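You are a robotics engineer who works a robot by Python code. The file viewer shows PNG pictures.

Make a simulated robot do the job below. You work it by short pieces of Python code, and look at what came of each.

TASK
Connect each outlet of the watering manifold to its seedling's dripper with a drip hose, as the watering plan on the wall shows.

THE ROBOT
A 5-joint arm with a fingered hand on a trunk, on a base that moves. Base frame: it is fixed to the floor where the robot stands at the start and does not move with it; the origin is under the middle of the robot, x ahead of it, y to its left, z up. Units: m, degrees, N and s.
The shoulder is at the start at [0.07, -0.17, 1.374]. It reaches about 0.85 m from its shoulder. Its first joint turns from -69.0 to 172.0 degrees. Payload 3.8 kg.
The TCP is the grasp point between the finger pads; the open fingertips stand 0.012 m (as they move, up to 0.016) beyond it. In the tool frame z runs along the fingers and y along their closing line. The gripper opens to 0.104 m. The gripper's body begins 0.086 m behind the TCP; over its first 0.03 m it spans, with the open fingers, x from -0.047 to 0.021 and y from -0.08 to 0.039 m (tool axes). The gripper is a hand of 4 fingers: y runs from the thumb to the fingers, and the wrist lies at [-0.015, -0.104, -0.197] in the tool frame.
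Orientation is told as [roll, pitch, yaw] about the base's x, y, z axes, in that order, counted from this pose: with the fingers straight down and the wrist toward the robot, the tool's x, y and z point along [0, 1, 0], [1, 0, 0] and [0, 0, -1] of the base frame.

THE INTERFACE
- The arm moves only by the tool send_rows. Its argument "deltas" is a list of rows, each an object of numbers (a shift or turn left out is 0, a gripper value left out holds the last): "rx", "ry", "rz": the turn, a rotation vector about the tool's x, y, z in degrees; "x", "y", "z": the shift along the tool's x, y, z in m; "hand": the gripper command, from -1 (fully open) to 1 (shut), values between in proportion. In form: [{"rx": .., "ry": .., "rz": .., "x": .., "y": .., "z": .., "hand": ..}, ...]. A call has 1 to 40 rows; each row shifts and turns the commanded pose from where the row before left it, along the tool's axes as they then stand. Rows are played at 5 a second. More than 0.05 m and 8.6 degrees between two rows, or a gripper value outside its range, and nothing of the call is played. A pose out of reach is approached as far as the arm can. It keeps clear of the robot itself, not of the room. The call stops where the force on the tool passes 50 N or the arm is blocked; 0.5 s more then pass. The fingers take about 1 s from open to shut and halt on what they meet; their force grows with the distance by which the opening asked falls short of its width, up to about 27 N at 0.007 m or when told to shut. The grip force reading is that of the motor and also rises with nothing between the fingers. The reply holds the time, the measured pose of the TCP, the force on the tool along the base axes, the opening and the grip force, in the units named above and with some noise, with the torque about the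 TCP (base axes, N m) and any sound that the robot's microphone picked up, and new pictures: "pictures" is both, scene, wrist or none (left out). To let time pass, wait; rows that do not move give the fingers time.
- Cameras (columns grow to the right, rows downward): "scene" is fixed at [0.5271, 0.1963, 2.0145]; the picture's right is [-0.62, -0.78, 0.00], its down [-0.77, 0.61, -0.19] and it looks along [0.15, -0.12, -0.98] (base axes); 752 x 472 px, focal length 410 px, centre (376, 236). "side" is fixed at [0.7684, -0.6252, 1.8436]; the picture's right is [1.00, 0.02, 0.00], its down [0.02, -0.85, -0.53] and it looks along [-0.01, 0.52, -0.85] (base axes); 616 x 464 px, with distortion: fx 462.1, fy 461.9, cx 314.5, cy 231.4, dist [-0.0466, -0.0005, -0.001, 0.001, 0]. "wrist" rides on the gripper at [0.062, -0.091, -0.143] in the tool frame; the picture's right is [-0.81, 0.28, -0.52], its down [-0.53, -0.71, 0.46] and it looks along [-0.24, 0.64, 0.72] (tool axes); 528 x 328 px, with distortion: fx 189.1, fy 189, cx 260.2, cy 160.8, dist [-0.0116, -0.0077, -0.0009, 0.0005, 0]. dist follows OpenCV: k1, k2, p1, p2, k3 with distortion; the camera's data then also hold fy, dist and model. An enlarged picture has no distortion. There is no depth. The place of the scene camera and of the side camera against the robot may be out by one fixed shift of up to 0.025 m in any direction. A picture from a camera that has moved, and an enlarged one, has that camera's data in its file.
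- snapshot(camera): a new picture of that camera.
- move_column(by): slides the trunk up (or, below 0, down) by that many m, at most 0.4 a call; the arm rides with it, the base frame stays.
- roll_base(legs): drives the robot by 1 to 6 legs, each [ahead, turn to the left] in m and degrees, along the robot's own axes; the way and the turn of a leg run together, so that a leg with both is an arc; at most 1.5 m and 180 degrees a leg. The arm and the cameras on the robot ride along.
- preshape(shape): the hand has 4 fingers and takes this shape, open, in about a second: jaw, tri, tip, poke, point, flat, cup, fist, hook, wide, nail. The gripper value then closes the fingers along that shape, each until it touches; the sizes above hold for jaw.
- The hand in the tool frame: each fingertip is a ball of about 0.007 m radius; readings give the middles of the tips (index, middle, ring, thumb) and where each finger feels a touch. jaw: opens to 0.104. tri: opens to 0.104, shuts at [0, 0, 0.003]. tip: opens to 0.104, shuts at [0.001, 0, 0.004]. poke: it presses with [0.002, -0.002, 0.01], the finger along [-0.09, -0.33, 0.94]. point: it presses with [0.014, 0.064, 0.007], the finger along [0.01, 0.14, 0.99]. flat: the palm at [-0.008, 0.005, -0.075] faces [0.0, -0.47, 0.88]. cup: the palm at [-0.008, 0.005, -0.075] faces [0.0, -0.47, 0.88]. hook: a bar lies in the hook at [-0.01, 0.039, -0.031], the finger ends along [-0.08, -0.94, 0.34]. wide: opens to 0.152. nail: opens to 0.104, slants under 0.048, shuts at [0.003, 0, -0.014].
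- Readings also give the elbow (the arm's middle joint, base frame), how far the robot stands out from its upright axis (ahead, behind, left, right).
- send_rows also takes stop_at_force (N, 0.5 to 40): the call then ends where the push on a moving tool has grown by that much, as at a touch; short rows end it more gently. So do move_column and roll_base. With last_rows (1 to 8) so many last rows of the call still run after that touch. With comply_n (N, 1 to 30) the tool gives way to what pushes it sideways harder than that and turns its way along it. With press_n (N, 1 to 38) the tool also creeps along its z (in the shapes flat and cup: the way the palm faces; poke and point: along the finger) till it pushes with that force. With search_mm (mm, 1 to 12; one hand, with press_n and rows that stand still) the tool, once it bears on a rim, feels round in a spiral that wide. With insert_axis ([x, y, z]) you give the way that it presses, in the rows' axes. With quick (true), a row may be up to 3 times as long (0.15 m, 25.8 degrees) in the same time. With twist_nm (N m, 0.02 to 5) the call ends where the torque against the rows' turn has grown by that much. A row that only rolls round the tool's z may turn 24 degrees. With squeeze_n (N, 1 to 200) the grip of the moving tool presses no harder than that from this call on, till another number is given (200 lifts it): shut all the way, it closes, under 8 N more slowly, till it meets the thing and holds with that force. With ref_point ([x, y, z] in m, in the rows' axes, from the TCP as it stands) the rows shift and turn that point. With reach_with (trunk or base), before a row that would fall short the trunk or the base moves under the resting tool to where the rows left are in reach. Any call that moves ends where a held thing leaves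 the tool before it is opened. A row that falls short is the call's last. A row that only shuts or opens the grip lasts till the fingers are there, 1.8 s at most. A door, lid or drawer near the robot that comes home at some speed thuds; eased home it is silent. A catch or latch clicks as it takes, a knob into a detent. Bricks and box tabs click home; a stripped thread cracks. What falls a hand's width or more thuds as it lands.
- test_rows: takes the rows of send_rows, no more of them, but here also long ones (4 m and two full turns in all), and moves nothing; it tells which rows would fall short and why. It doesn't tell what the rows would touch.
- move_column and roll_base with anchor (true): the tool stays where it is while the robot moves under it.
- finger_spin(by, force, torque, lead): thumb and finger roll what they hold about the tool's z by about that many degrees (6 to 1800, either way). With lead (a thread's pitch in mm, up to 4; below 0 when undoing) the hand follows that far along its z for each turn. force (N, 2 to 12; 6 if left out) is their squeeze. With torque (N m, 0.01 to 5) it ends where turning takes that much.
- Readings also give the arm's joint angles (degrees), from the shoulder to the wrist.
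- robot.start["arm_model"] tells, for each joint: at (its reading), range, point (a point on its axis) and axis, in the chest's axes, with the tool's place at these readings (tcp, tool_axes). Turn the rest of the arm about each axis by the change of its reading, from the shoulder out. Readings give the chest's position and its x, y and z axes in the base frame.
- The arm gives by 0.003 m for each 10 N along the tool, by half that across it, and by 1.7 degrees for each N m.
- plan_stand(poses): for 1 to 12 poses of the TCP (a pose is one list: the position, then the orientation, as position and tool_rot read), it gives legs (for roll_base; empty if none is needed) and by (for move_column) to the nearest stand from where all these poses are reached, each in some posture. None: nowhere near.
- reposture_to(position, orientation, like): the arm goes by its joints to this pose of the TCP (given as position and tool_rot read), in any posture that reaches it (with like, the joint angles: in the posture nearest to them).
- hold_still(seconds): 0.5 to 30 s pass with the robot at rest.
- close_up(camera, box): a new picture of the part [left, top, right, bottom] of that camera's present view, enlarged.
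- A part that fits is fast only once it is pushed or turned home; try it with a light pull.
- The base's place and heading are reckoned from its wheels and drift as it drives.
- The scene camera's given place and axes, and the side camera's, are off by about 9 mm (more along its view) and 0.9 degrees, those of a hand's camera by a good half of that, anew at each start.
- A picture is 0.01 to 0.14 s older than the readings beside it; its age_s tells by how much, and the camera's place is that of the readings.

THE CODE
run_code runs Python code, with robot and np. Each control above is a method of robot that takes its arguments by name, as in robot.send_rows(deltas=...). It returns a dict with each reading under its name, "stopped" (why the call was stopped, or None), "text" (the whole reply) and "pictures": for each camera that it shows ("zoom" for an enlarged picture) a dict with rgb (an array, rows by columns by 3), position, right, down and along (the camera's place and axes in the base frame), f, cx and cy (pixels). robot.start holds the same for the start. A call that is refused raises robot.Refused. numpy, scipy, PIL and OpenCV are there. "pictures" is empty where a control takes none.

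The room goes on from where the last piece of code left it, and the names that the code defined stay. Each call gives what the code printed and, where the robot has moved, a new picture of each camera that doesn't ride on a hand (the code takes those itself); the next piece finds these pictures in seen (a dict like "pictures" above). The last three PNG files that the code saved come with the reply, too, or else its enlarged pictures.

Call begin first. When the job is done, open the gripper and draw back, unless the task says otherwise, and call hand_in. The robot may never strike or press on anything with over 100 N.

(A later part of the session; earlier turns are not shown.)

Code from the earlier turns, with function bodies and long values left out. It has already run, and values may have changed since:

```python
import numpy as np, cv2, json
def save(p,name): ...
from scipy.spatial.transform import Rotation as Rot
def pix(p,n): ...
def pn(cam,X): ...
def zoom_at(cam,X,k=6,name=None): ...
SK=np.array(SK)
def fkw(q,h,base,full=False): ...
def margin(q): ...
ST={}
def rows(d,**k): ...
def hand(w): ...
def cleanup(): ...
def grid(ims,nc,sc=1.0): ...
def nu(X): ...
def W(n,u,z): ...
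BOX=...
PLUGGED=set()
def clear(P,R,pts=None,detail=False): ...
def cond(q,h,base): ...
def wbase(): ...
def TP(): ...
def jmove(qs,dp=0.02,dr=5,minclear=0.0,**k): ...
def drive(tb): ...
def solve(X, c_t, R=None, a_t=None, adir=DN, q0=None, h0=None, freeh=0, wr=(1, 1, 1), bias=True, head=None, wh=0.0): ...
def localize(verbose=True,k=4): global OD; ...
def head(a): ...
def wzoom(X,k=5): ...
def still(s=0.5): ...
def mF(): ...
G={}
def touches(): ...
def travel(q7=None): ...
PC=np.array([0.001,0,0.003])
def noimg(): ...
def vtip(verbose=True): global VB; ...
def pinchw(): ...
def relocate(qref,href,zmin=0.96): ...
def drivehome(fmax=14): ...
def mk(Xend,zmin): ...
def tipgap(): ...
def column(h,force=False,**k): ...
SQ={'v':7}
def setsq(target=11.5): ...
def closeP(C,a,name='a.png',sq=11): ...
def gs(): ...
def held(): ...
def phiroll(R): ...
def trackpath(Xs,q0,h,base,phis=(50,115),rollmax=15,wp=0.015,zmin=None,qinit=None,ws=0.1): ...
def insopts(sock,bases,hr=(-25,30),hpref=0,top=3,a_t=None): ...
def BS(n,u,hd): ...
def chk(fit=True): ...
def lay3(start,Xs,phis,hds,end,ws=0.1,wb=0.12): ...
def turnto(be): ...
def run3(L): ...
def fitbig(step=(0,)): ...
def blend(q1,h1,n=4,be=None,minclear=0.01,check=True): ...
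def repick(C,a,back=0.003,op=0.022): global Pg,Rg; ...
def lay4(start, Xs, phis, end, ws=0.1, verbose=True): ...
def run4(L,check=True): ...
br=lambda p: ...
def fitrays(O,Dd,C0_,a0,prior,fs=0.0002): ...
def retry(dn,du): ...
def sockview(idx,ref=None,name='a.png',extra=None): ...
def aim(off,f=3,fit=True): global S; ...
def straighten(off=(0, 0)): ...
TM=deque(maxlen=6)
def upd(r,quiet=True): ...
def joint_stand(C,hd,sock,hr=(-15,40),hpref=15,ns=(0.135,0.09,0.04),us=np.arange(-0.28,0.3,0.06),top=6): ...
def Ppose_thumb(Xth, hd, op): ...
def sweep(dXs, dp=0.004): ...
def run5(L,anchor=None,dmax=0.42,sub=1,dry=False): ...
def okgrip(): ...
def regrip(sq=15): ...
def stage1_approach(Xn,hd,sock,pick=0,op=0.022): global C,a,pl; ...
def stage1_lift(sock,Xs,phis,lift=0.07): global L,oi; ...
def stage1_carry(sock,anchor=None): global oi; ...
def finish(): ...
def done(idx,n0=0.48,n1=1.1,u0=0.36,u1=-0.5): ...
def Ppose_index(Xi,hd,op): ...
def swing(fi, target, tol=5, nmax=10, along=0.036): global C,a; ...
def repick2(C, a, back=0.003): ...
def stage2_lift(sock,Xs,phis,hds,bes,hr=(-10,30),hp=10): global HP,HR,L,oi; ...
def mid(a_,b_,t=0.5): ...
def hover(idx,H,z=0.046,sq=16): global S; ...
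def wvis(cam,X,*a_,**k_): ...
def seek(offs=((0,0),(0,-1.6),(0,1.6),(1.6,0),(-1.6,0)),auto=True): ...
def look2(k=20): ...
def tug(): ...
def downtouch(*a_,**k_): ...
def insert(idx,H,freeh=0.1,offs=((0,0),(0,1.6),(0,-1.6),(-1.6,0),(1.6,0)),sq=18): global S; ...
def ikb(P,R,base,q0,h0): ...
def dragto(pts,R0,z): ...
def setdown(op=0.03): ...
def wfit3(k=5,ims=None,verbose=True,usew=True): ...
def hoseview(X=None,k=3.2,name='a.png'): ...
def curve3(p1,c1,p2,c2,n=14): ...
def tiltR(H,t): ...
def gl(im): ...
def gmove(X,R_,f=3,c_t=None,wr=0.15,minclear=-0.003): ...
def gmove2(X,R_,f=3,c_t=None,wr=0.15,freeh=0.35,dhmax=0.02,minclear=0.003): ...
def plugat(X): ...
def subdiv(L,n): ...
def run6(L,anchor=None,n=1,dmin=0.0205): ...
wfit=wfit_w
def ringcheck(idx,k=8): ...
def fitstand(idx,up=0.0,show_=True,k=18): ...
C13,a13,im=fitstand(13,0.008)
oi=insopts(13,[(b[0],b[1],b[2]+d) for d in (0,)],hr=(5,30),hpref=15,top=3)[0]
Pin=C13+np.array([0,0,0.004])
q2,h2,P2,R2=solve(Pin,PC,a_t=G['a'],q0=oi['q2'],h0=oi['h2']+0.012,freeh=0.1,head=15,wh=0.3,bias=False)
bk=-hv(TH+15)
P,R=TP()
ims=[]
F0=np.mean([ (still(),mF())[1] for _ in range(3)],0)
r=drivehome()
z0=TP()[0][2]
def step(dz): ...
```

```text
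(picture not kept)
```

```python
for i in range(10):
    step(0.0008)
    if mF()[2]<-1.4 or TP()[0][2]-z0>0.003: break
noimg()
```

```text
dz 0.8 h 1.0584 z 1.2 F [-1.2 -0.5  1.1]   tips d [ 0.3 22.7  1.1] w 10.6 g 14.9
dz 0.8 h 1.0584 z -0.3 F [-2.6  0.3  0.3]   tips d [ 4.  22.7  1.5] w 10.0 g 15.1
dz 0.8 h 1.0584 z 0.0 F [-3.  -0.2 -0.1]   tips d [ 4.  22.7  1.5] w 10.0 g 15.4
dz 0.8 h 1.0595 z 2.0 F [-2.6 -0.1  0. ]   tips d [ 4.7 22.5  2. ] w 9.9 g 14.8
dz 0.8 h 1.0597 z 3.7 F [-1.9  1.2 -0.1]   tips d [ 4.7 22.5  2. ] w 9.6 g 15.0
at 3421 s; pictures: scene, side, z.png
```

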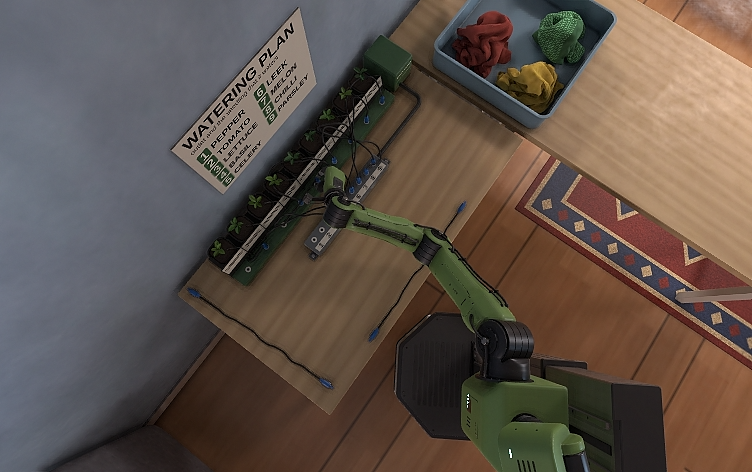

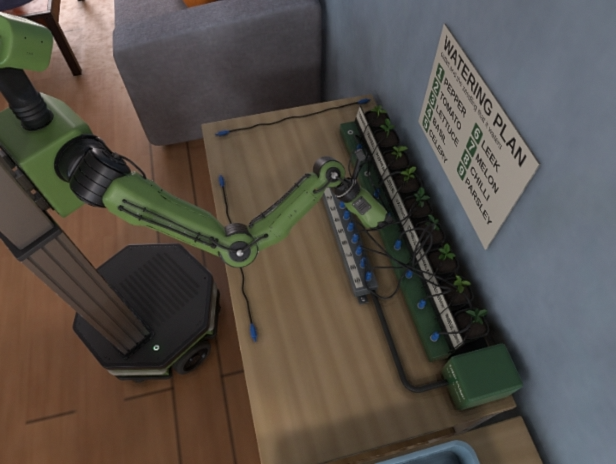

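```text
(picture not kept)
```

```python
wfit(); vtip(); touches(); look2(24)
print(ST['r']['text'])
```

```text
hand c [-0.1  0.4  6.6] ay 0.015 theta -36.4 good 0.43 bad 0.00 | el -87.6 head -144 | g 15.0 delta idx -2.4 th 2.6 along -4.4
vtip lat [ 1.9 -1.3] depth 10.4 (no rings)
touch [([4.0, 7.3, 4.2], 'z 53.7'), None, None, ([1.1, -6.4, 2.6], 'z 53.4')]
time: 3420.8
position: [0.9604, 0.0305, 0.8151]
tool_rot: [34.2, 0.0, -61.7]
contact_force: [-3.0, 0.8, 0.8]
mean force: [-2.14, 0.6, -0.12]
moment: [-0.02, 0.06, -0.04]
width: 0.0096
gripper_force: 15.0
shape: tip
fingertips: [[0.0048, 0.0109, 0.004], [-0.0077, -0.0017, -0.0575], [-0.0261, -0.0034, -0.0664], [0.0001, -0.0116, 0.002]]
touch: [[0.004, 0.0073, 0.0042], -, -, [0.0011, -0.0064, 0.0026]]
joint angles: [31.6, 45.7, 0.0, 79.6, 0.0, -87.4, 102.7]
elbow: [0.5761, -0.0847, 0.8744]
trunk travel left (down, up): [-0.514, 0.426]
robot x, y, heading: [0.1275, 0.0443, 46.0]
stands out: [0.585, 0.272, 0.309, 0.642]
chest position: [0.1277, 0.0467, 1.0597]
chest axes: [[0.6972, 0.7169, -0.0006], [-0.7169, 0.6972, 0.0007], [0.0009, -0.0001, 1.0]]
at 3421 s; pictures: a.png
```

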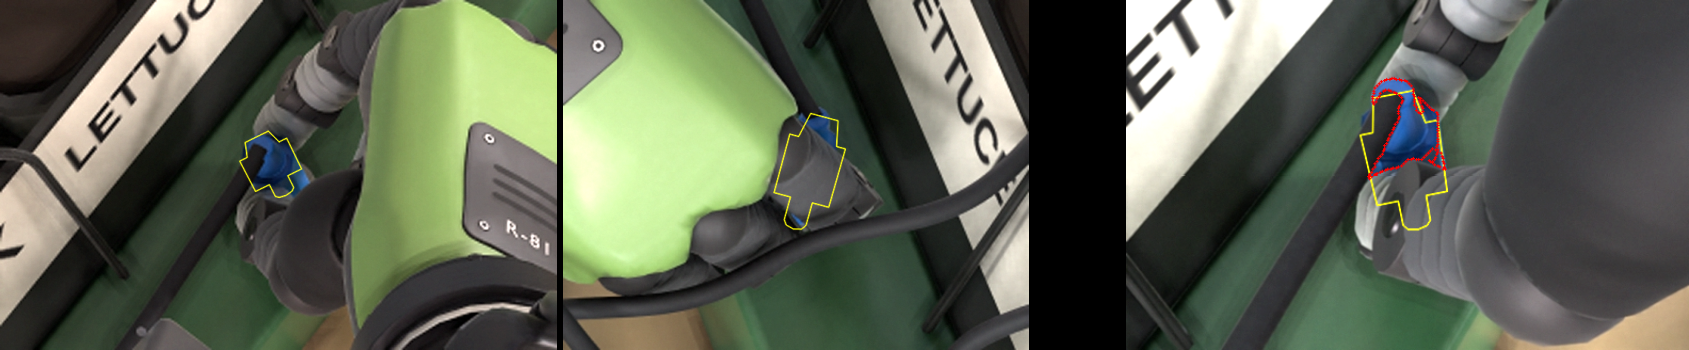

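```python
r=rows([{'hand':hand(0.021)},{},{}],squeeze_n=200); print(r.get('heard')); r=still(); print(r.get('heard')); touches(); print(nu(mF()).round(1))
P,R=TP()
q,_,P1,R1=solve(P+bk*0.022+[0,0,0.008],np.zeros(3),R=R,wr=lambda v:v*[1,1,0.2]); jmove([q],dp=0.004,dr=2,minclear=-0.02); still()
r=upd(robot.move_column(by=0.06,stop_at_force=3)); still()
C13,a13,im=fitstand(13,0.002)
cam,p=wzoom(SK[13]+[0,0,0.012],8)
save(grid([cv2.resize(i,(int(i.shape[1]*400/i.shape[0]),400)) for i in im+[np.clip(p['rgb']*1.4,0,255).astype(np.uint8)]],3),'a.png'); cleanup()
```

```text
None
None
[-0.2 -0.1  0.1]
13 C-S [ 0.4  0.5 10.6] tilt 4.1 head 45 good 0.51 bad 0.00 tip [  1.6   1.7 -13.5]
at 3429 s; pictures: scene, side, a.png
```

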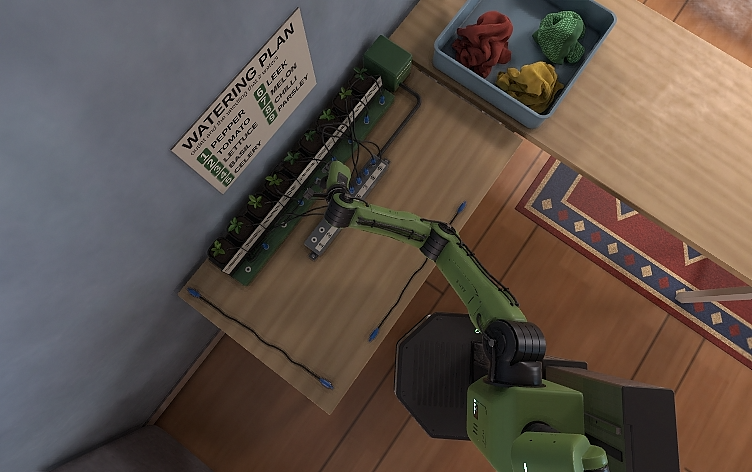

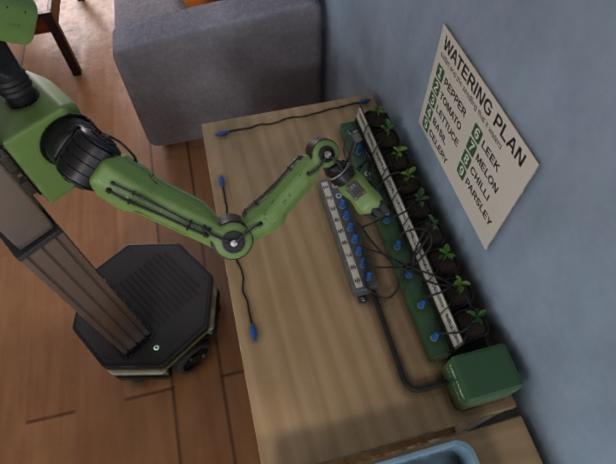

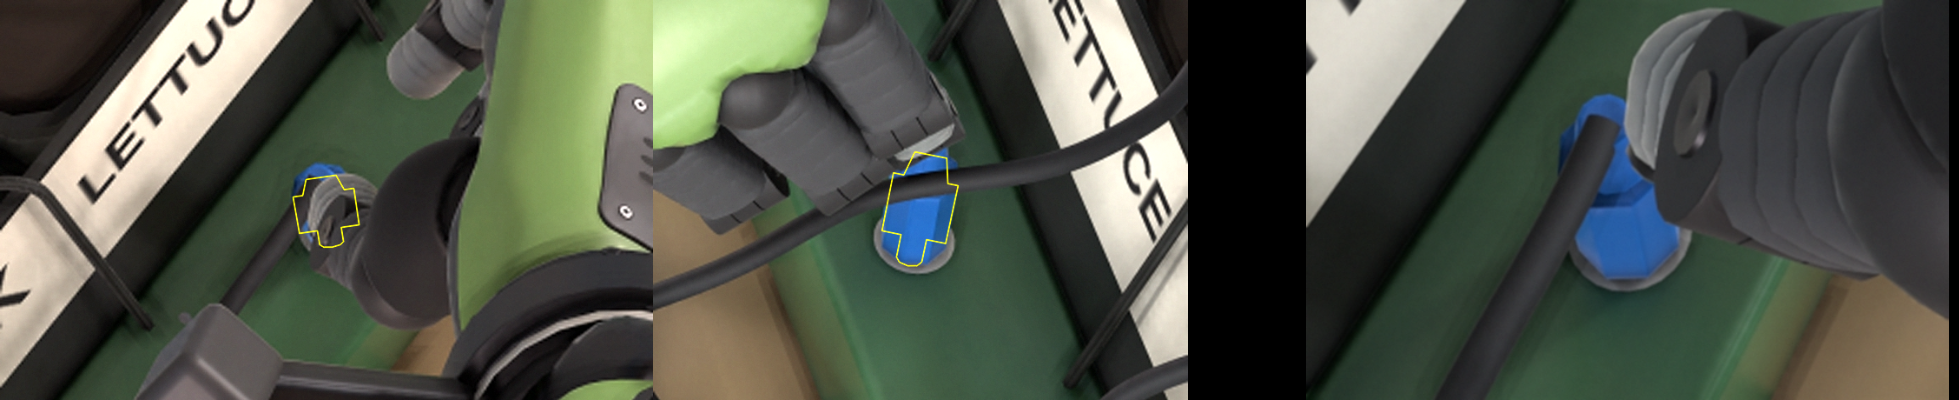

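```python
PLUGGED.add(13)
column(1.42); travel(); still(1)
allim=[]
for i in (13,14,12,10,2,3):
    _,_,im=fitstand(i,0.0); 
ims=[]
for i in (13,14,12):
    p=zoom_at('side',SK[i]+[0,0,0.016],30); ims.append(np.clip(p['rgb']*1.4,0,255).astype(np.uint8)[:,108:508])
save(np.hstack(ims),'a.png'); cleanup()
```

```text
13 C-S [-0.3 -0.1 12.2] tilt 1.9 head -45 good 0.62 bad 0.00 tip [  0.3  -0.7 -12. ]
14 C-S [ 0.3  0.1 11.9] tilt 1.6 head -101 good 0.81 bad 0.00 tip [  0.1  -0.6 -12.3]
12 C-S [-0.5 -0.2 12.6] tilt 0.7 head -49 good 0.45 bad 0.00 tip [ -0.3  -0.4 -11.6]
10 C-S [ 0.4 -0.4 12.1] tilt 1.3 head 174 good 0.81 bad 0.00 tip [ -0.2  -0.3 -12.1]
2 C-S [ 0.3 -0.3 13.8] tilt 0.7 head 179 good 0.62 bad 0.00 tip [ -0.   -0.3 -10.4]
3 C-S [ 0.4 -0.1 11.9] tilt 1.4 head -120 good 0.69 bad 0.00 tip [  0.1  -0.6 -12.3]
at 3438 s; pictures: scene, side, a.png
```

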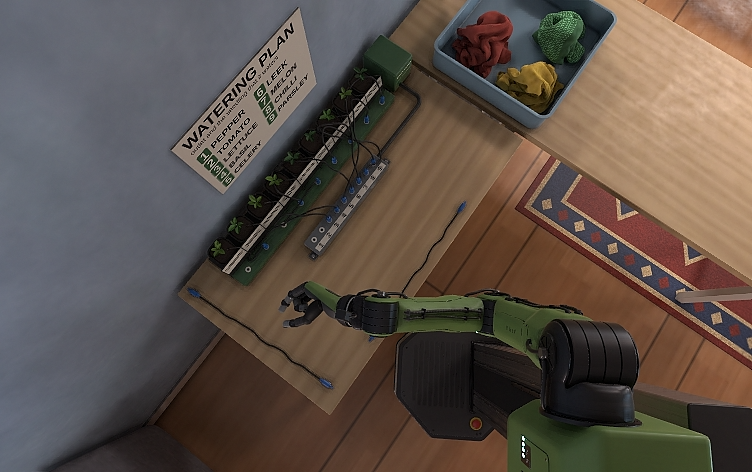

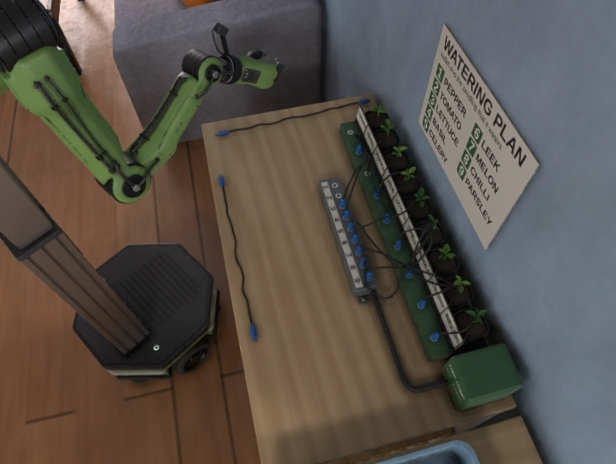

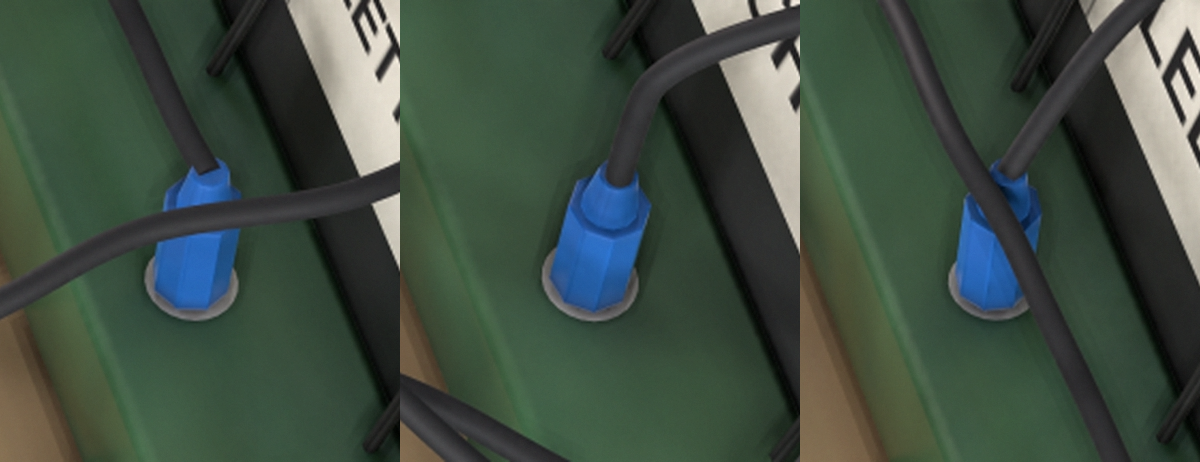

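```python
ims=[]
for c in ('side','scene'):
    p=zoom_at(c,SK[3]+[0,0,0.016],12 if c=='side' else 12); ims.append(cv2.resize(np.clip(p['rgb']*1.4,0,255).astype(np.uint8)[:464],None,fx=1.3,fy=1.3,interpolation=cv2.INTER_CUBIC))
save(np.hstack(ims),'a.png'); cleanup()
for i in range(2,9): fitstand(i,0.0)
for i in (15,16,17): fitstand(i,0.0)
```

```text
Traceback (most recent call last):
  File "code355", line 4, in <module>
    save(np.hstack(ims),'a.png'); cleanup()
         ~~~~~~~~~^^^^^
ValueError: all the input array dimensions except for the concatenation axis must match exactly, but along dimension 0, the array at index 0 has size 601 and the array at index 1 has size 603
at 3438 s; pictures: 5099_zoom.png, 5100_zoom.png
```

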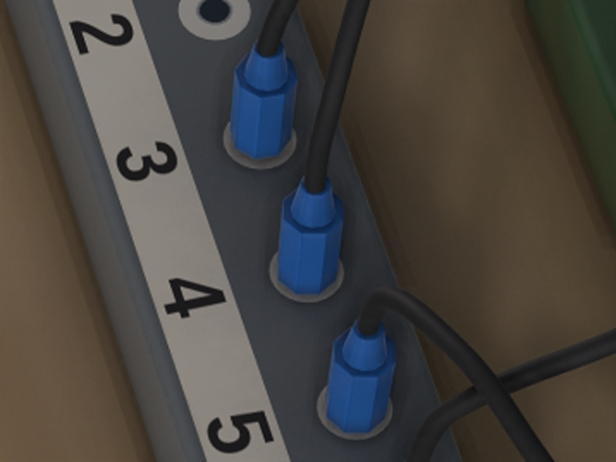

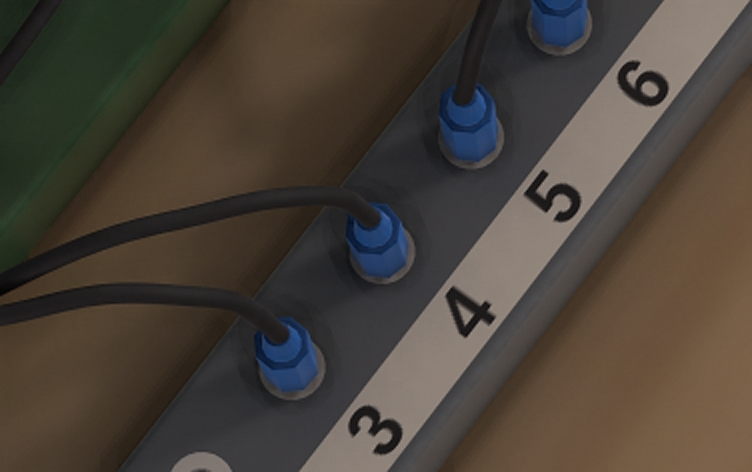

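```python
X=W(0.93,-0.04,0.83)
p1=zoom_at('scene',X,7); p2=zoom_at('side',X,5.5)
def gl2(im,s=2):
    im=cv2.resize(np.clip(im*1.9,0,255).astype(np.uint8),None,fx=s,fy=s,interpolation=cv2.INTER_CUBIC)
    for x in range(0,im.shape[1]//s,50): cv2.line(im,(x*s,0),(x*s,10),(255,255,0),1); cv2.putText(im,str(x),(x*s+2,22),0,0.45,(255,255,0),1)
    for y in range(0,im.shape[0]//s,50): cv2.line(im,(0,y*s),(10,y*s),(255,255,0),1); cv2.putText(im,str(y),(12,y*s+4),0,0.45,(255,255,0),1)
    return im
save(gl2(p1['rgb']),'a.png'); save(gl2(p2['rgb']),'b.png'); cleanup()
```

```text
at 3438 s; pictures: a.png, b.png
```

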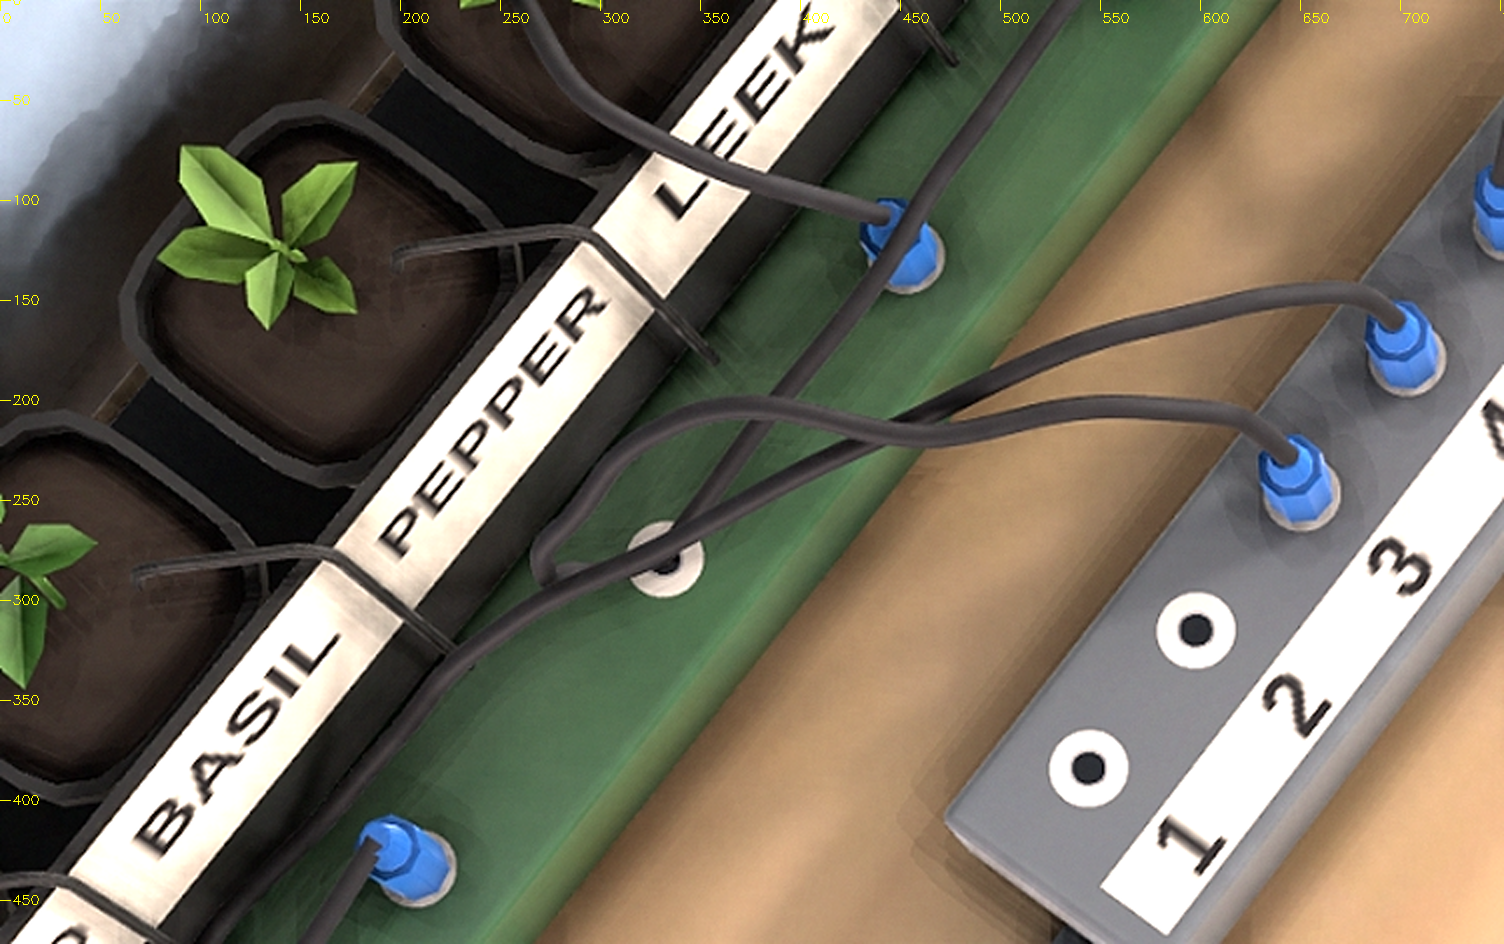

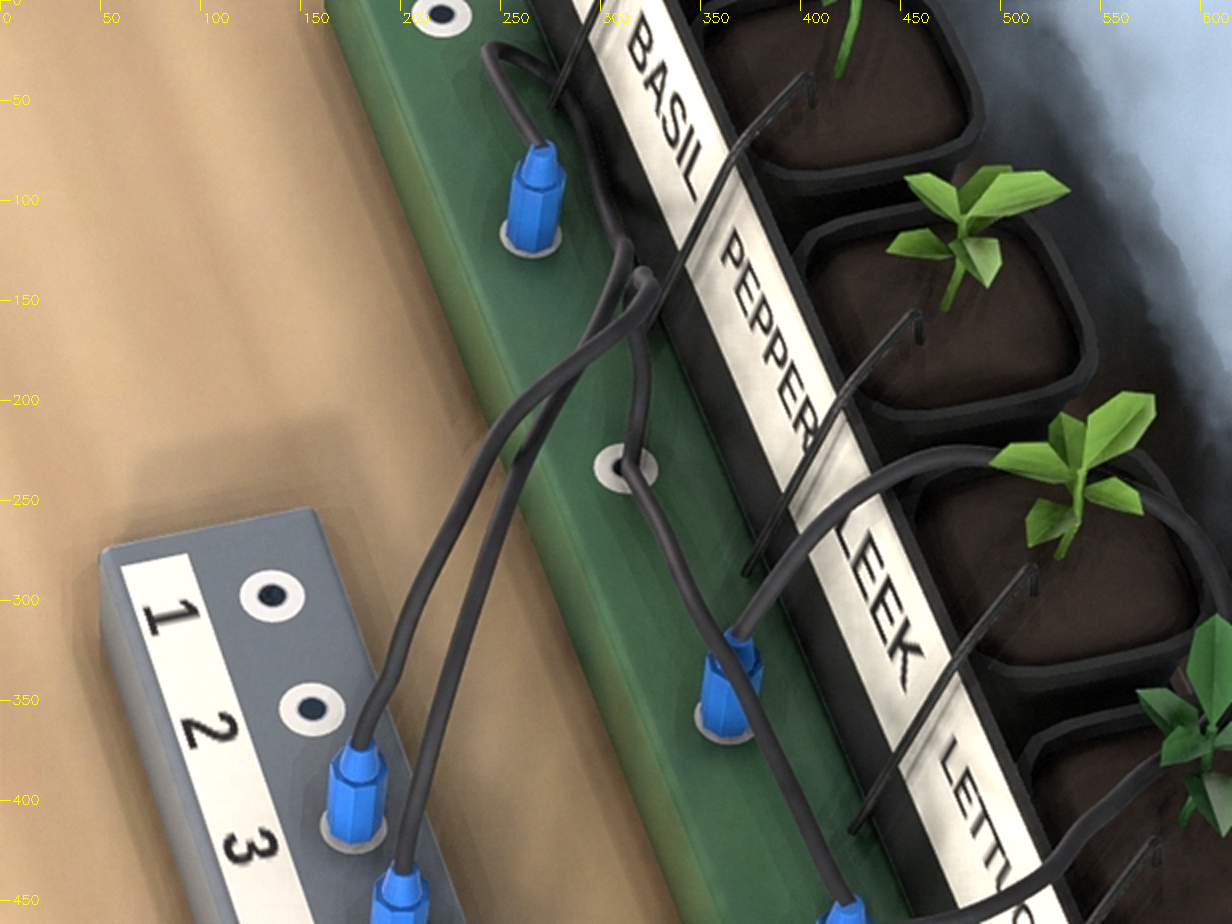

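```python
h=lambda L:[(x/2,y/2) for x,y in L]
print('H')
Hs=h([(1292,455),(1240,418),(1110,405),(940,433),(770,405),(650,440),(580,510),(542,555),(552,578),(610,568),(680,530),(760,420),(850,315),(910,225),(980,110),(1060,5)])
Hd=h([(362,742),(400,650),(440,550),(510,415),(600,340),(640,305),(645,275),(632,295),(640,370),(630,465),(680,570),(735,675),(790,780),(845,895)])
cH=curve3(p1,Hs,p2,Hd,n=20)
print('G')
Gs=h([(1400,320),(1350,293),(1200,310),(1020,375),(860,445),(680,535),(540,605),(460,660),(380,760),(300,850),(215,940)])
Gd=h([(405,868),(435,730),(475,590),(525,455),(590,335),(622,270),(622,245),(600,190),(575,100)])
cG=curve3(p1,Gs,p2,Gd,n=14)
print(nu(SK[11]))
```

```text
H
0 0 [ 0.839 -0.111  0.832] miss 2.1
1 32 [ 0.851 -0.106  0.86 ] miss 0.1
2 62 [ 0.862 -0.094  0.876] miss 0.1
3 86 [ 0.873 -0.08   0.883] miss 0.2
4 106 [ 0.884 -0.067  0.885] miss 0.2
5 127 [ 0.897 -0.058  0.89 ] miss 0.1
6 148 [ 0.913 -0.051  0.892] miss 0.2
7 165 [ 0.929 -0.04   0.885] miss 0.3
8 173 [ 0.938 -0.025  0.875] miss 0.1
9 175 [ 0.946 -0.008  0.857] miss 0.1
10 208 [0.951 0.002 0.818] miss 0.0
11 237 [ 0.945 -0.015  0.804] miss 0.2
12 246 [ 0.939 -0.032  0.814] miss 0.0
13 276 [ 0.945 -0.052  0.802] miss 0.1
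14 278 [ 0.938 -0.069  0.822] miss 0.1
15 280 [ 0.931 -0.085  0.842] miss 0.1
16 301 [ 0.934 -0.103  0.841] miss 0.0
17 335 [ 0.941 -0.124  0.827] miss 0.0
18 357 [ 0.943 -0.143  0.826] miss 0.1
19 364 [ 0.938 -0.159  0.841] miss 0.0
G
0 0 [ 0.839 -0.149  0.83 ] miss 2.1
1 73 [ 0.851 -0.135  0.869] miss 0.0
2 124 [ 0.863 -0.116  0.881] miss 0.0
3 162 [ 0.875 -0.097  0.883] miss 0.1
4 195 [ 0.886 -0.079  0.881] miss 0.1
5 223 [ 0.898 -0.06   0.876] miss 0.0
6 247 [ 0.911 -0.041  0.867] miss 0.1
7 268 [ 0.924 -0.022  0.856] miss 0.0
8 288 [ 0.937 -0.003  0.844] miss 0.1
9 309 [0.95  0.017 0.834] miss 0.1
10 321 [0.959 0.039 0.817] miss 0.1
11 312 [0.97  0.061 0.782] miss 0.1
12 365 [0.965 0.084 0.8  ] miss 0.0
13 391 [0.969 0.107 0.796] miss 0.0
[ 0.9439 -0.016   0.7959]
at 3438 s; pictures: none, as the robot has not moved
```

```python
b=wbase()
def cand(X,H,t,hs=np.arange(1.0,1.4,0.04),q0=None,base=None):
    out=[]
    for h0 in hs:
        q,h_,P,R=solve(X,PC,R=tiltR(H,t),q0=oi['q2'] if q0 is None else q0,h0=h0,wr=(0.15,0.15,0.15),bias=False)
        e=np.degrees(Rot.from_matrix(R@tiltR(H,t).T).magnitude()); P_,R_,pts,_=fkw(q,h_,wbase(),True)
        out.append((e,h_,q,clear(P_,R_,pts),np.linalg.norm(P+R@PC-X),R))
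    return out
for X in (W(0.875,-0.045,0.83),W(0.925,-0.05,0.806),W(0.955,-0.05,0.806),W(0.96,-0.05,0.885),W(1.01,-0.05,0.885)):
    o_=min(cand(X,10,38),key=lambda x:x[0]); print(nu(X),'err %.1f h %.2f'%o_[:2],o_[2].round(),'clear %.3f miss %.3f'%o_[3:5])
```

```text
[ 0.875 -0.045  0.83 ] err 14.4 h 1.00 [  38.   35.  103. -111.  106.] clear -0.051 miss 0.000
[ 0.925 -0.05   0.806] err 15.5 h 1.00 [ 40.  35.  89. -99. 104.] clear -0.043 miss 0.000
[ 0.955 -0.05   0.806] err 16.8 h 1.00 [ 44.  34.  81. -93. 102.] clear -0.030 miss 0.000
[ 0.96  -0.05   0.885] err 17.0 h 1.08 [ 45.  34.  79. -92. 102.] clear 0.013 miss 0.000
[ 1.01  -0.05   0.885] err 19.7 h 1.12 [ 50.  32.  60. -76.  99.] clear -0.021 miss 0.000
at 3438 s; pictures: none, as the robot has not moved
```

```python
path=[W(0.875,-0.035,0.83),W(0.925,-0.048,0.806),W(0.955,-0.052,0.808),W(0.96,-0.052,0.885),W(1.01,-0.055,0.885)]
res=[]
for n_ in (0.135,):
  for u_ in np.arange(0.0,0.45,0.06):
    for be in range(0,80,8):
      base=BS(n_,u_,be)
      for H_ in (-15,-5,5):
        R_=tiltR(H_,38); best=None
        for h0 in (1.1,1.3):
            q,h_,e=ikb(path[2]-R_@PC,R_,base,np.array([25,50,75,-80,110.]),h0)
            if e<3 and (best is None or e<best[2]): best=(q,h_,e)
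        if best is None: continue
        q,h_,e=best; es=[];cs=[];ms=[]
        for X in path:
            q1,h1,e1=ikb(X-R_@PC,R_,base,q,h_+X[2]-path[2][2]); es.append(e1); cs.append(clear(*fkw(q1,h1,base,True)[:3])); ms.append(min(margin(q1)))
        res.append((max(es),n_,u_,be,H_,h_,q,np.round(cs,3),min(ms)))
res.sort(key=lambda r:r[0])
for r in res[:15]: print('e %.1f n %.3f u %.2f be %d H %d h %.2f'%r[:6],r[6].round(),r[7],'m %.0f'%r[8])
```

```text
Traceback (most recent call last):
  File "code359", line 15, in <module>
    q1,h1,e1=ikb(X-R_@PC,R_,base,q,h_+X[2]-path[2][2]); es.append(e1); cs.append(clear(*fkw(q1,h1,base,True)[:3])); ms.append(min(margin(q1)))
                                                                                                                              ~~~^^^^^^^^^^^^
TypeError: 'numpy.float64' object is not iterable
at 3438 s; pictures: none, as the robot has not moved
```

```python
def standsearch(path,Hs,t,us=np.arange(0.0,0.45,0.06),bes=range(0,80,8),ns=(0.135,),mid=None,q0=(25,50,75,-80,110.),top=15):
    res=[]; mid=len(path)//2 if mid is None else mid
    for n_ in ns:
      for u_ in us:
        for be in bes:
          base=BS(n_,u_,be)
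          for H_ in Hs:
            R_=tiltR(H_,t); best=None
            for h0 in (1.1,1.3):
                q,h_,e=ikb(path[mid]-R_@PC,R_,base,np.array(q0,float),h0)
                if e<3 and (best is None or e<best[2]): best=(q,h_,e)
            if best is None: continue
            q,h_,e=best; es=[];cs=[];ms=[]
            for X in path:
                q1,h1,e1=ikb(X-R_@PC,R_,base,q,h_+X[2]-path[mid][2]); es.append(e1); cs.append(clear(*fkw(q1,h1,base,True)[:3])); ms.append(margin(q1))
            res.append((max(es),n_,u_,be,H_,h_,q,np.round(cs,3),min(ms)))
    res.sort(key=lambda r:r[0])
    for r in res[:top]: print('e %.1f n %.3f u %.2f be %d H %d h %.2f'%r[:6],r[6].round(),r[7],'m %.0f'%r[8])
    return res
res=standsearch(path,(-15,-5,5),38)
```

```text
e 0.0 n 0.135 u 0.12 be 48 H 5 h 1.20 [ 11.  52.  64. -73. 136.] [ 0.028  0.016  0.005  0.021 -0.012] m 23
e 0.0 n 0.135 u 0.00 be 64 H -5 h 1.24 [ 12.  51.  50. -80. 152.] [ 0.035  0.016  0.01   0.024 -0.01 ] m 9
e 0.0 n 0.135 u 0.00 be 72 H -15 h 1.27 [ 20.  52.  23. -72. 158.] [ 0.035  0.014  0.008  0.022 -0.015] m 1
e 0.0 n 0.135 u 0.06 be 56 H 5 h 1.24 [  7.  51.  58. -72. 144.] [ 0.028  0.016  0.005  0.021 -0.012] m 16
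e 0.0 n 0.135 u 0.12 be 56 H -5 h 1.26 [ 10.  52.  46. -70. 148.] [ 0.035  0.016  0.01   0.024 -0.01 ] m 11
e 0.0 n 0.135 u 0.06 be 64 H -15 h 1.25 [ 16.  52.  36. -77. 155.] [ 0.035  0.014  0.008  0.022 -0.015] m 4
e 0.0 n 0.135 u 0.00 be 64 H 5 h 1.28 [  6.  51.  50. -69. 150.] [ 0.028  0.016  0.005  0.021 -0.012] m 11
e 0.0 n 0.135 u 0.18 be 56 H -15 h 1.25 [ 16.  54.  33. -67. 149.] [ 0.035  0.014  0.008  0.022 -0.015] m 9
e 0.0 n 0.135 u 0.12 be 64 H -15 h 1.28 [ 17.  53.  21. -63. 154.] [ 0.035  0.014  0.008  0.022 -0.015] m 4
e 0.0 n 0.135 u 0.06 be 64 H -5 h 1.29 [ 10.  51.  37. -66. 154.] [ 0.035  0.016  0.01   0.024 -0.01 ] m 6
e 0.0 n 0.135 u 0.24 be 40 H 5 h 1.21 [ 16.  51.  52. -59. 127.] [ 0.028  0.016  0.005  0.021 -0.012] m 29
e 0.0 n 0.135 u 0.06 be 72 H -15 h 1.28 [ 21.  54.   9. -59. 156.] [ 0.035  0.014  0.008  0.022 -0.015] m 1
e 0.0 n 0.135 u 0.18 be 48 H 5 h 1.25 [  9.  52.  50. -59. 138.] [ 0.028  0.016  0.005  0.021 -0.012] m 20
e 0.0 n 0.135 u 0.24 be 48 H -5 h 1.25 [ 14.  53.  39. -58. 140.] [ 0.035  0.016  0.01   0.024 -0.01 ] m 17
e 0.0 n 0.135 u 0.12 be 56 H 5 h 1.29 [  5.  51.  46. -58. 146.] [ 0.028  0.016  0.005  0.021 -0.012] m 13
at 3438 s; pictures: none, as the robot has not moved
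```

```python
print(BOX)
res=standsearch(path,(-8,),38,us=(0.2,0.26,0.32),bes=range(24,50,4),top=0)
for r in sorted([r for r in res if r[0]<1],key=lambda r:-r[8])[:8]: print('e %.1f n %.3f u %.2f be %d H %d h %.2f'%r[:6],r[6].round(),r[7],'m %.0f'%r[8],'cond %.2f'%cond(r[6],r[5],BS(*r[1:4])))
```

```text
[[ 0.497  1.08  -0.713  0.34   0.     0.76 ]
 [-0.5    1.08  -1.5   -0.72   0.     0.77 ]
 [ 0.42   0.92  -1.25  -0.78   0.     0.89 ]
 [ 0.799  0.86  -0.365 -0.005  0.     0.796]
 [ 0.918  0.97  -0.575  0.197  0.     0.796]
 [ 0.968  1.09  -0.575  0.197  0.     0.873]
 [ 1.     1.09  -0.575  0.197  0.     0.96 ]
 [ 0.935  1.08  -0.71  -0.585  0.     0.9  ]
 [ 1.088  1.5   -2.     2.     0.     3.   ]]
e 0.8 n 0.135 u 0.20 be 48 H -8 h 1.21 [ 15.  53.  50. -72. 141.] [ 0.035  0.015  0.011  0.023 -0.011] m 17 cond 0.30
e 0.0 n 0.135 u 0.26 be 48 H -8 h 1.24 [ 17.  54.  34. -58. 139.] [ 0.035  0.015  0.011  0.023 -0.012] m 17 cond 0.22
e 0.0 n 0.135 u 0.32 be 48 H -8 h 1.23 [ 24.  57.  17. -44. 133.] [ 0.035  0.015  0.011  0.023 -0.012] m 15 cond 0.12
at 3438 s; pictures: none, as the robot has not moved
```

```python
travel(); drive(BS(0.135,0.22,44)); TM.clear()
rows([{'hand':1.0},{},{}],squeeze_n=4)
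R_=tiltR(-2,38); b=wbase()
qs,hs_,e=ikb(path[0]-R_@PC,R_,b,np.array([15,53,55,-72,135.]),1.22); print(qs.round(),hs_,e)
qs,hs_,_,_=solve(path[0],PC,R=R_,q0=qs,h0=hs_,wr=(0.15,)*3,freeh=0.2,bias=False); print(qs.round(),hs_)
relocate(qs,hs_)
jmove([qs],dp=0.03,dr=7,minclear=0.04); column(hs_+0.11); still(); localize()
def wview(X,k=3,curves=()):
    cam,p=wzoom(X,k); im=np.ascontiguousarray(np.clip(p['rgb']*1.9,0,255).astype(np.uint8)); im=cv2.resize(im,None,fx=2.4,fy=2.4,interpolation=cv2.INTER_CUBIC)
    for cv_,col in curves:
        for j,x in enumerate(pix(p,pn(cam,cv_))*2.4): cv2.circle(im,tuple(np.round(x).astype(int)),3,col,-1); cv2.putText(im,str(j),tuple(np.round(x+4).astype(int)),0,0.4,col,1)
    return cam,p,im
camw,pw,im=wview(W(0.93,-0.06,0.83),3,[(cH,(255,0,0)),(cG,(255,255,0))]); save(im,'a.png'); cleanup()
```

```text
legs [[0.0, 58.088], [0.2, 0.0], [0.0, -46.534]]
[ -4.  51.  71. -74. 149.] 1.2882643282279738 0.0002747796337917641
[ -4.  51.  71. -74. 149.] 1.288263538540797
look [  4.  35.  76. -78. 166.] 4
loc 3 of 3 shift [-0.003  -0.0009  0.1914] rms 0.32 pose fix [-0.0012 -0.0003 -0.3096] [-0.0131 -0.0133 -0.0004] OD [-0.0019  0.0037  2.4474]
loc 2 of 2 shift [ 0.0015 -0.0003 -0.0289] rms 0.15 pose fix [ 0.0006 -0.0001  0.0384] [0.0041 0.0013 0.    ] OD [-0.0005  0.0034  2.4185]
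at 3457 s; pictures: scene, side, a.png
```

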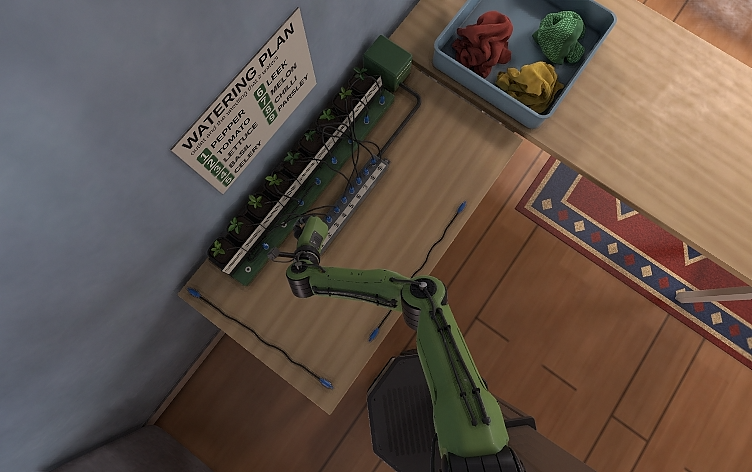

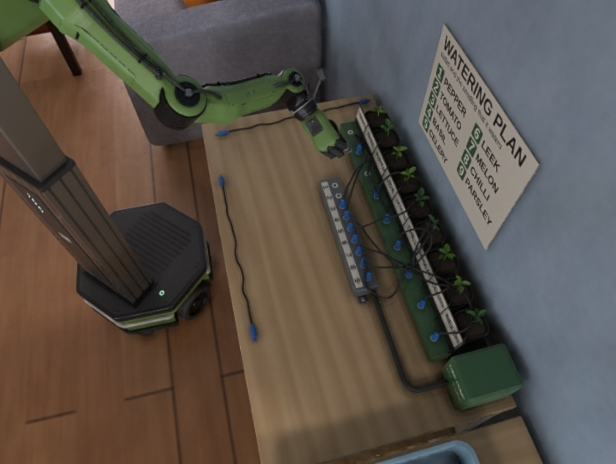

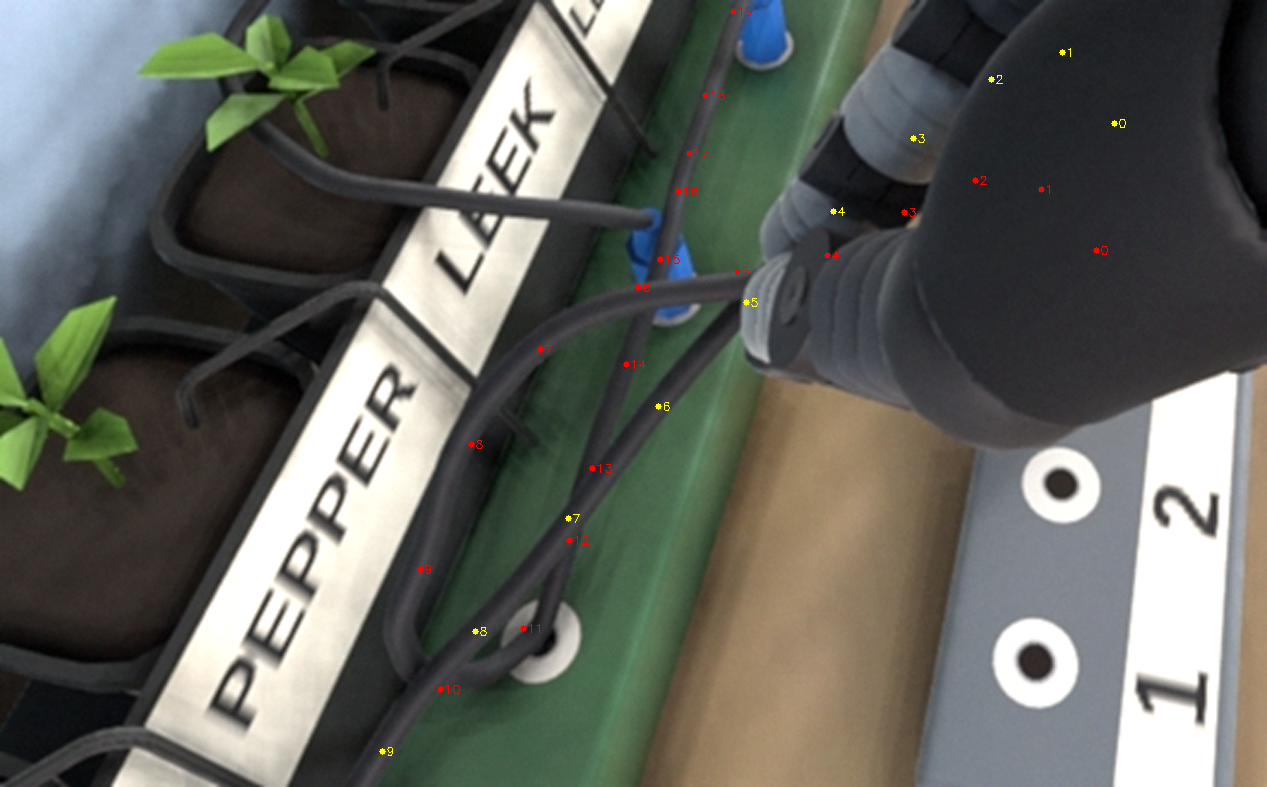

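```python
def gm(X,R=None,f=2.5): 
    ok=gmove2(X,R_ if R is None else R,f=f,c_t=PC,wr=0.1,freeh=0.3); return ok and np.linalg.norm(mF())<3
ok=gm(W(0.868,-0.025,0.885)) and gm(W(0.875,-0.03,0.835)) and gm(W(0.905,-0.045,0.812)) and gm(W(0.925,-0.054,0.805))
hoseview(W(0.93,-0.04,0.84),6)
```

```text
[ 0.867 -0.025  0.884] phi -35 roll -4 xhead -4 F [-0.6 -0.3 -0. ] tips d [ 2.6 10.   1.3] w 0.2 g 4.1 [ -0.  46.  62. -66. 146.] 1.395
[ 0.876 -0.03   0.836] phi -33 roll -7 xhead -5 F [ 0.1  0.3 -0.1] tips d [ 2.6 10.   1.3] w 0.2 g 3.7 [  7.  43.  47. -54. 142.] 1.384
[ 0.905 -0.044  0.814] phi -34 roll -9 xhead -5 F [-0.1  0.1  0.1] tips d [ 1.4  9.  -0.5] w 0.2 g 4.0 [ 17.  43.  28. -41. 135.] 1.368
t 3476.2 P [0.9004 0.1564 0.8004] rot [35.2, 9.4, -74.6] q [ 20.4  43.6  23.7 -37.4 132.6] h 1.3421 base [ 0.0819  0.2426 56.8375] F [-1.3 -0.1 -0.8] w 0.0002 g 3.6 stop stopped in row 2: the force on the tool changed by as much as was asked; the commanded pose now lies on the row's line, as far along as the tool got {"joints allow a turn about the tool's z of": [0.0, 0.0], 'stopped in row 2': "the force on the tool changed by as much as was asked; the commanded pose now lies on the row's line, as far along as the tool got"}
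[ 0.915 -0.049  0.798] phi -35 roll -9 xhead -4 F [-1.4  0.5  0.7] tips d [ 3.2 10.8 -0.2] w 0.2 g 3.7 [ 20.  44.  24. -37. 133.] 1.342
at 3477 s; pictures: scene, side, a.png
```

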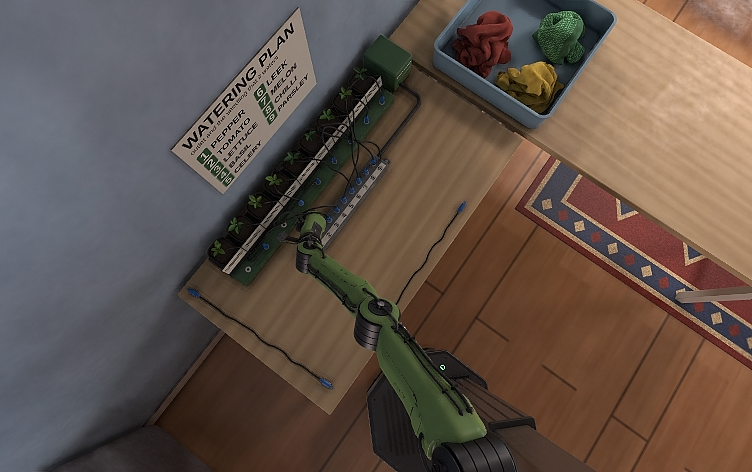

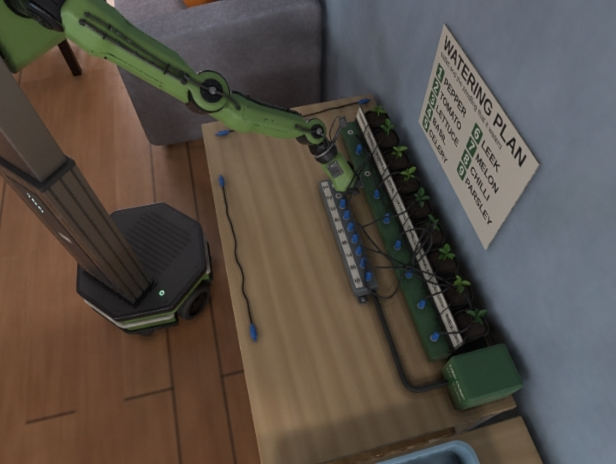

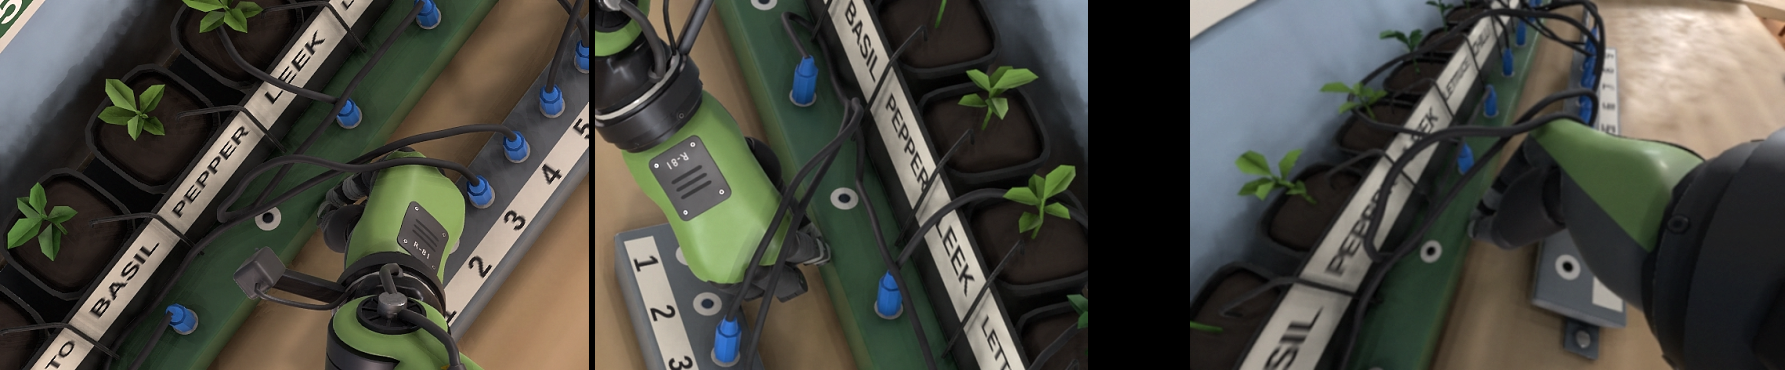

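```python
def gmove3(X,R_,h1=None,f=3,c_t=None,wr=0.12,freeh=0.1,dhmax=0.012,minclear=-0.001):
    c_t=PC if c_t is None else c_t
    q1,h1,P,R=solve(X,c_t,R=R_,wr=(wr,wr,wr),freeh=freeh if h1 is None else 0,h0=h1); q0,h0=ST['q'].copy(),ST['h']; P0,R0=TP(); X0=P0+R0@c_t
    n=max(1,int(np.ceil(abs(h1-h0-(X[2]-X0[2]))/dhmax))); st=None
    for k in range(1,n+1):
        t=k/n; h=h0+(h1-h0)*t; Rk=Rot.from_rotvec(Rot.from_matrix(R@R0.T).as_rotvec()*t).as_matrix()@R0
        q,_,_,_=solve(X0+(X-X0)*t,c_t,R=Rk,wr=(wr,wr,wr),h0=h,q0=q0+(q1-q0)*t)
        if h>ST['h']+0.001:
            st=upd(robot.move_column(by=float(h-ST['h']),stop_at_force=f)).get('stopped')
            if st: break
        r=jmove([q],dp=0.008,dr=3,minclear=minclear,stop_at_force=f)
        if r is not None and r.get('stopped'): st=1; break
        if h<ST['h']-0.001:
            st=upd(robot.move_column(by=float(h-ST['h']),stop_at_force=f)).get('stopped')
            if st: break
    still(); P,R=TP()
    print(nu(P+R@c_t).round(3),'phi %.0f roll %.0f'%phiroll(R),'xhead %.0f'%head(R[:,0]),'F',nu(mF()).round(1),gs(),ST['q'].round(),round(ST['h'],3))
    return not st and np.linalg.norm(mF())<f
upd(robot.move_column(by=0.012)); still()
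for X in (W(0.915,-0.05,0.81),W(0.955,-0.056,0.806),W(0.96,-0.056,0.885),W(1.012,-0.058,0.885)):
    q,h_,P,R=solve(X,PC,R=R_,wr=(0.12,)*3,freeh=0.02,q0=[12,52,60,-70,140],h0=1.22+X[2]-0.81); print(q.round(),round(h_,3),phiroll(R),head(R[:,0]))
```

```text
[  5.  51.  61. -69. 143.] 1.25 (np.float64(-38.032412059282365), np.float64(0.07748059628874567)) -1.9702060381826243
[ 15.  53.  53. -67. 135.] 1.207 (np.float64(-38.004707680967414), np.float64(-0.013165180094685385)) -2.0019766136289547
[ 16.  53.  52. -67. 134.] 1.278 (np.float64(-38.00205383794202), np.float64(-0.03388429934003493)) -2.0058432679170437
[ 34.  58.  47. -71. 118.] 1.157 (np.float64(-38.320353857491845), np.float64(-0.8796054199827629)) -1.8336972569049124
at 3480 s; pictures: scene, side
```

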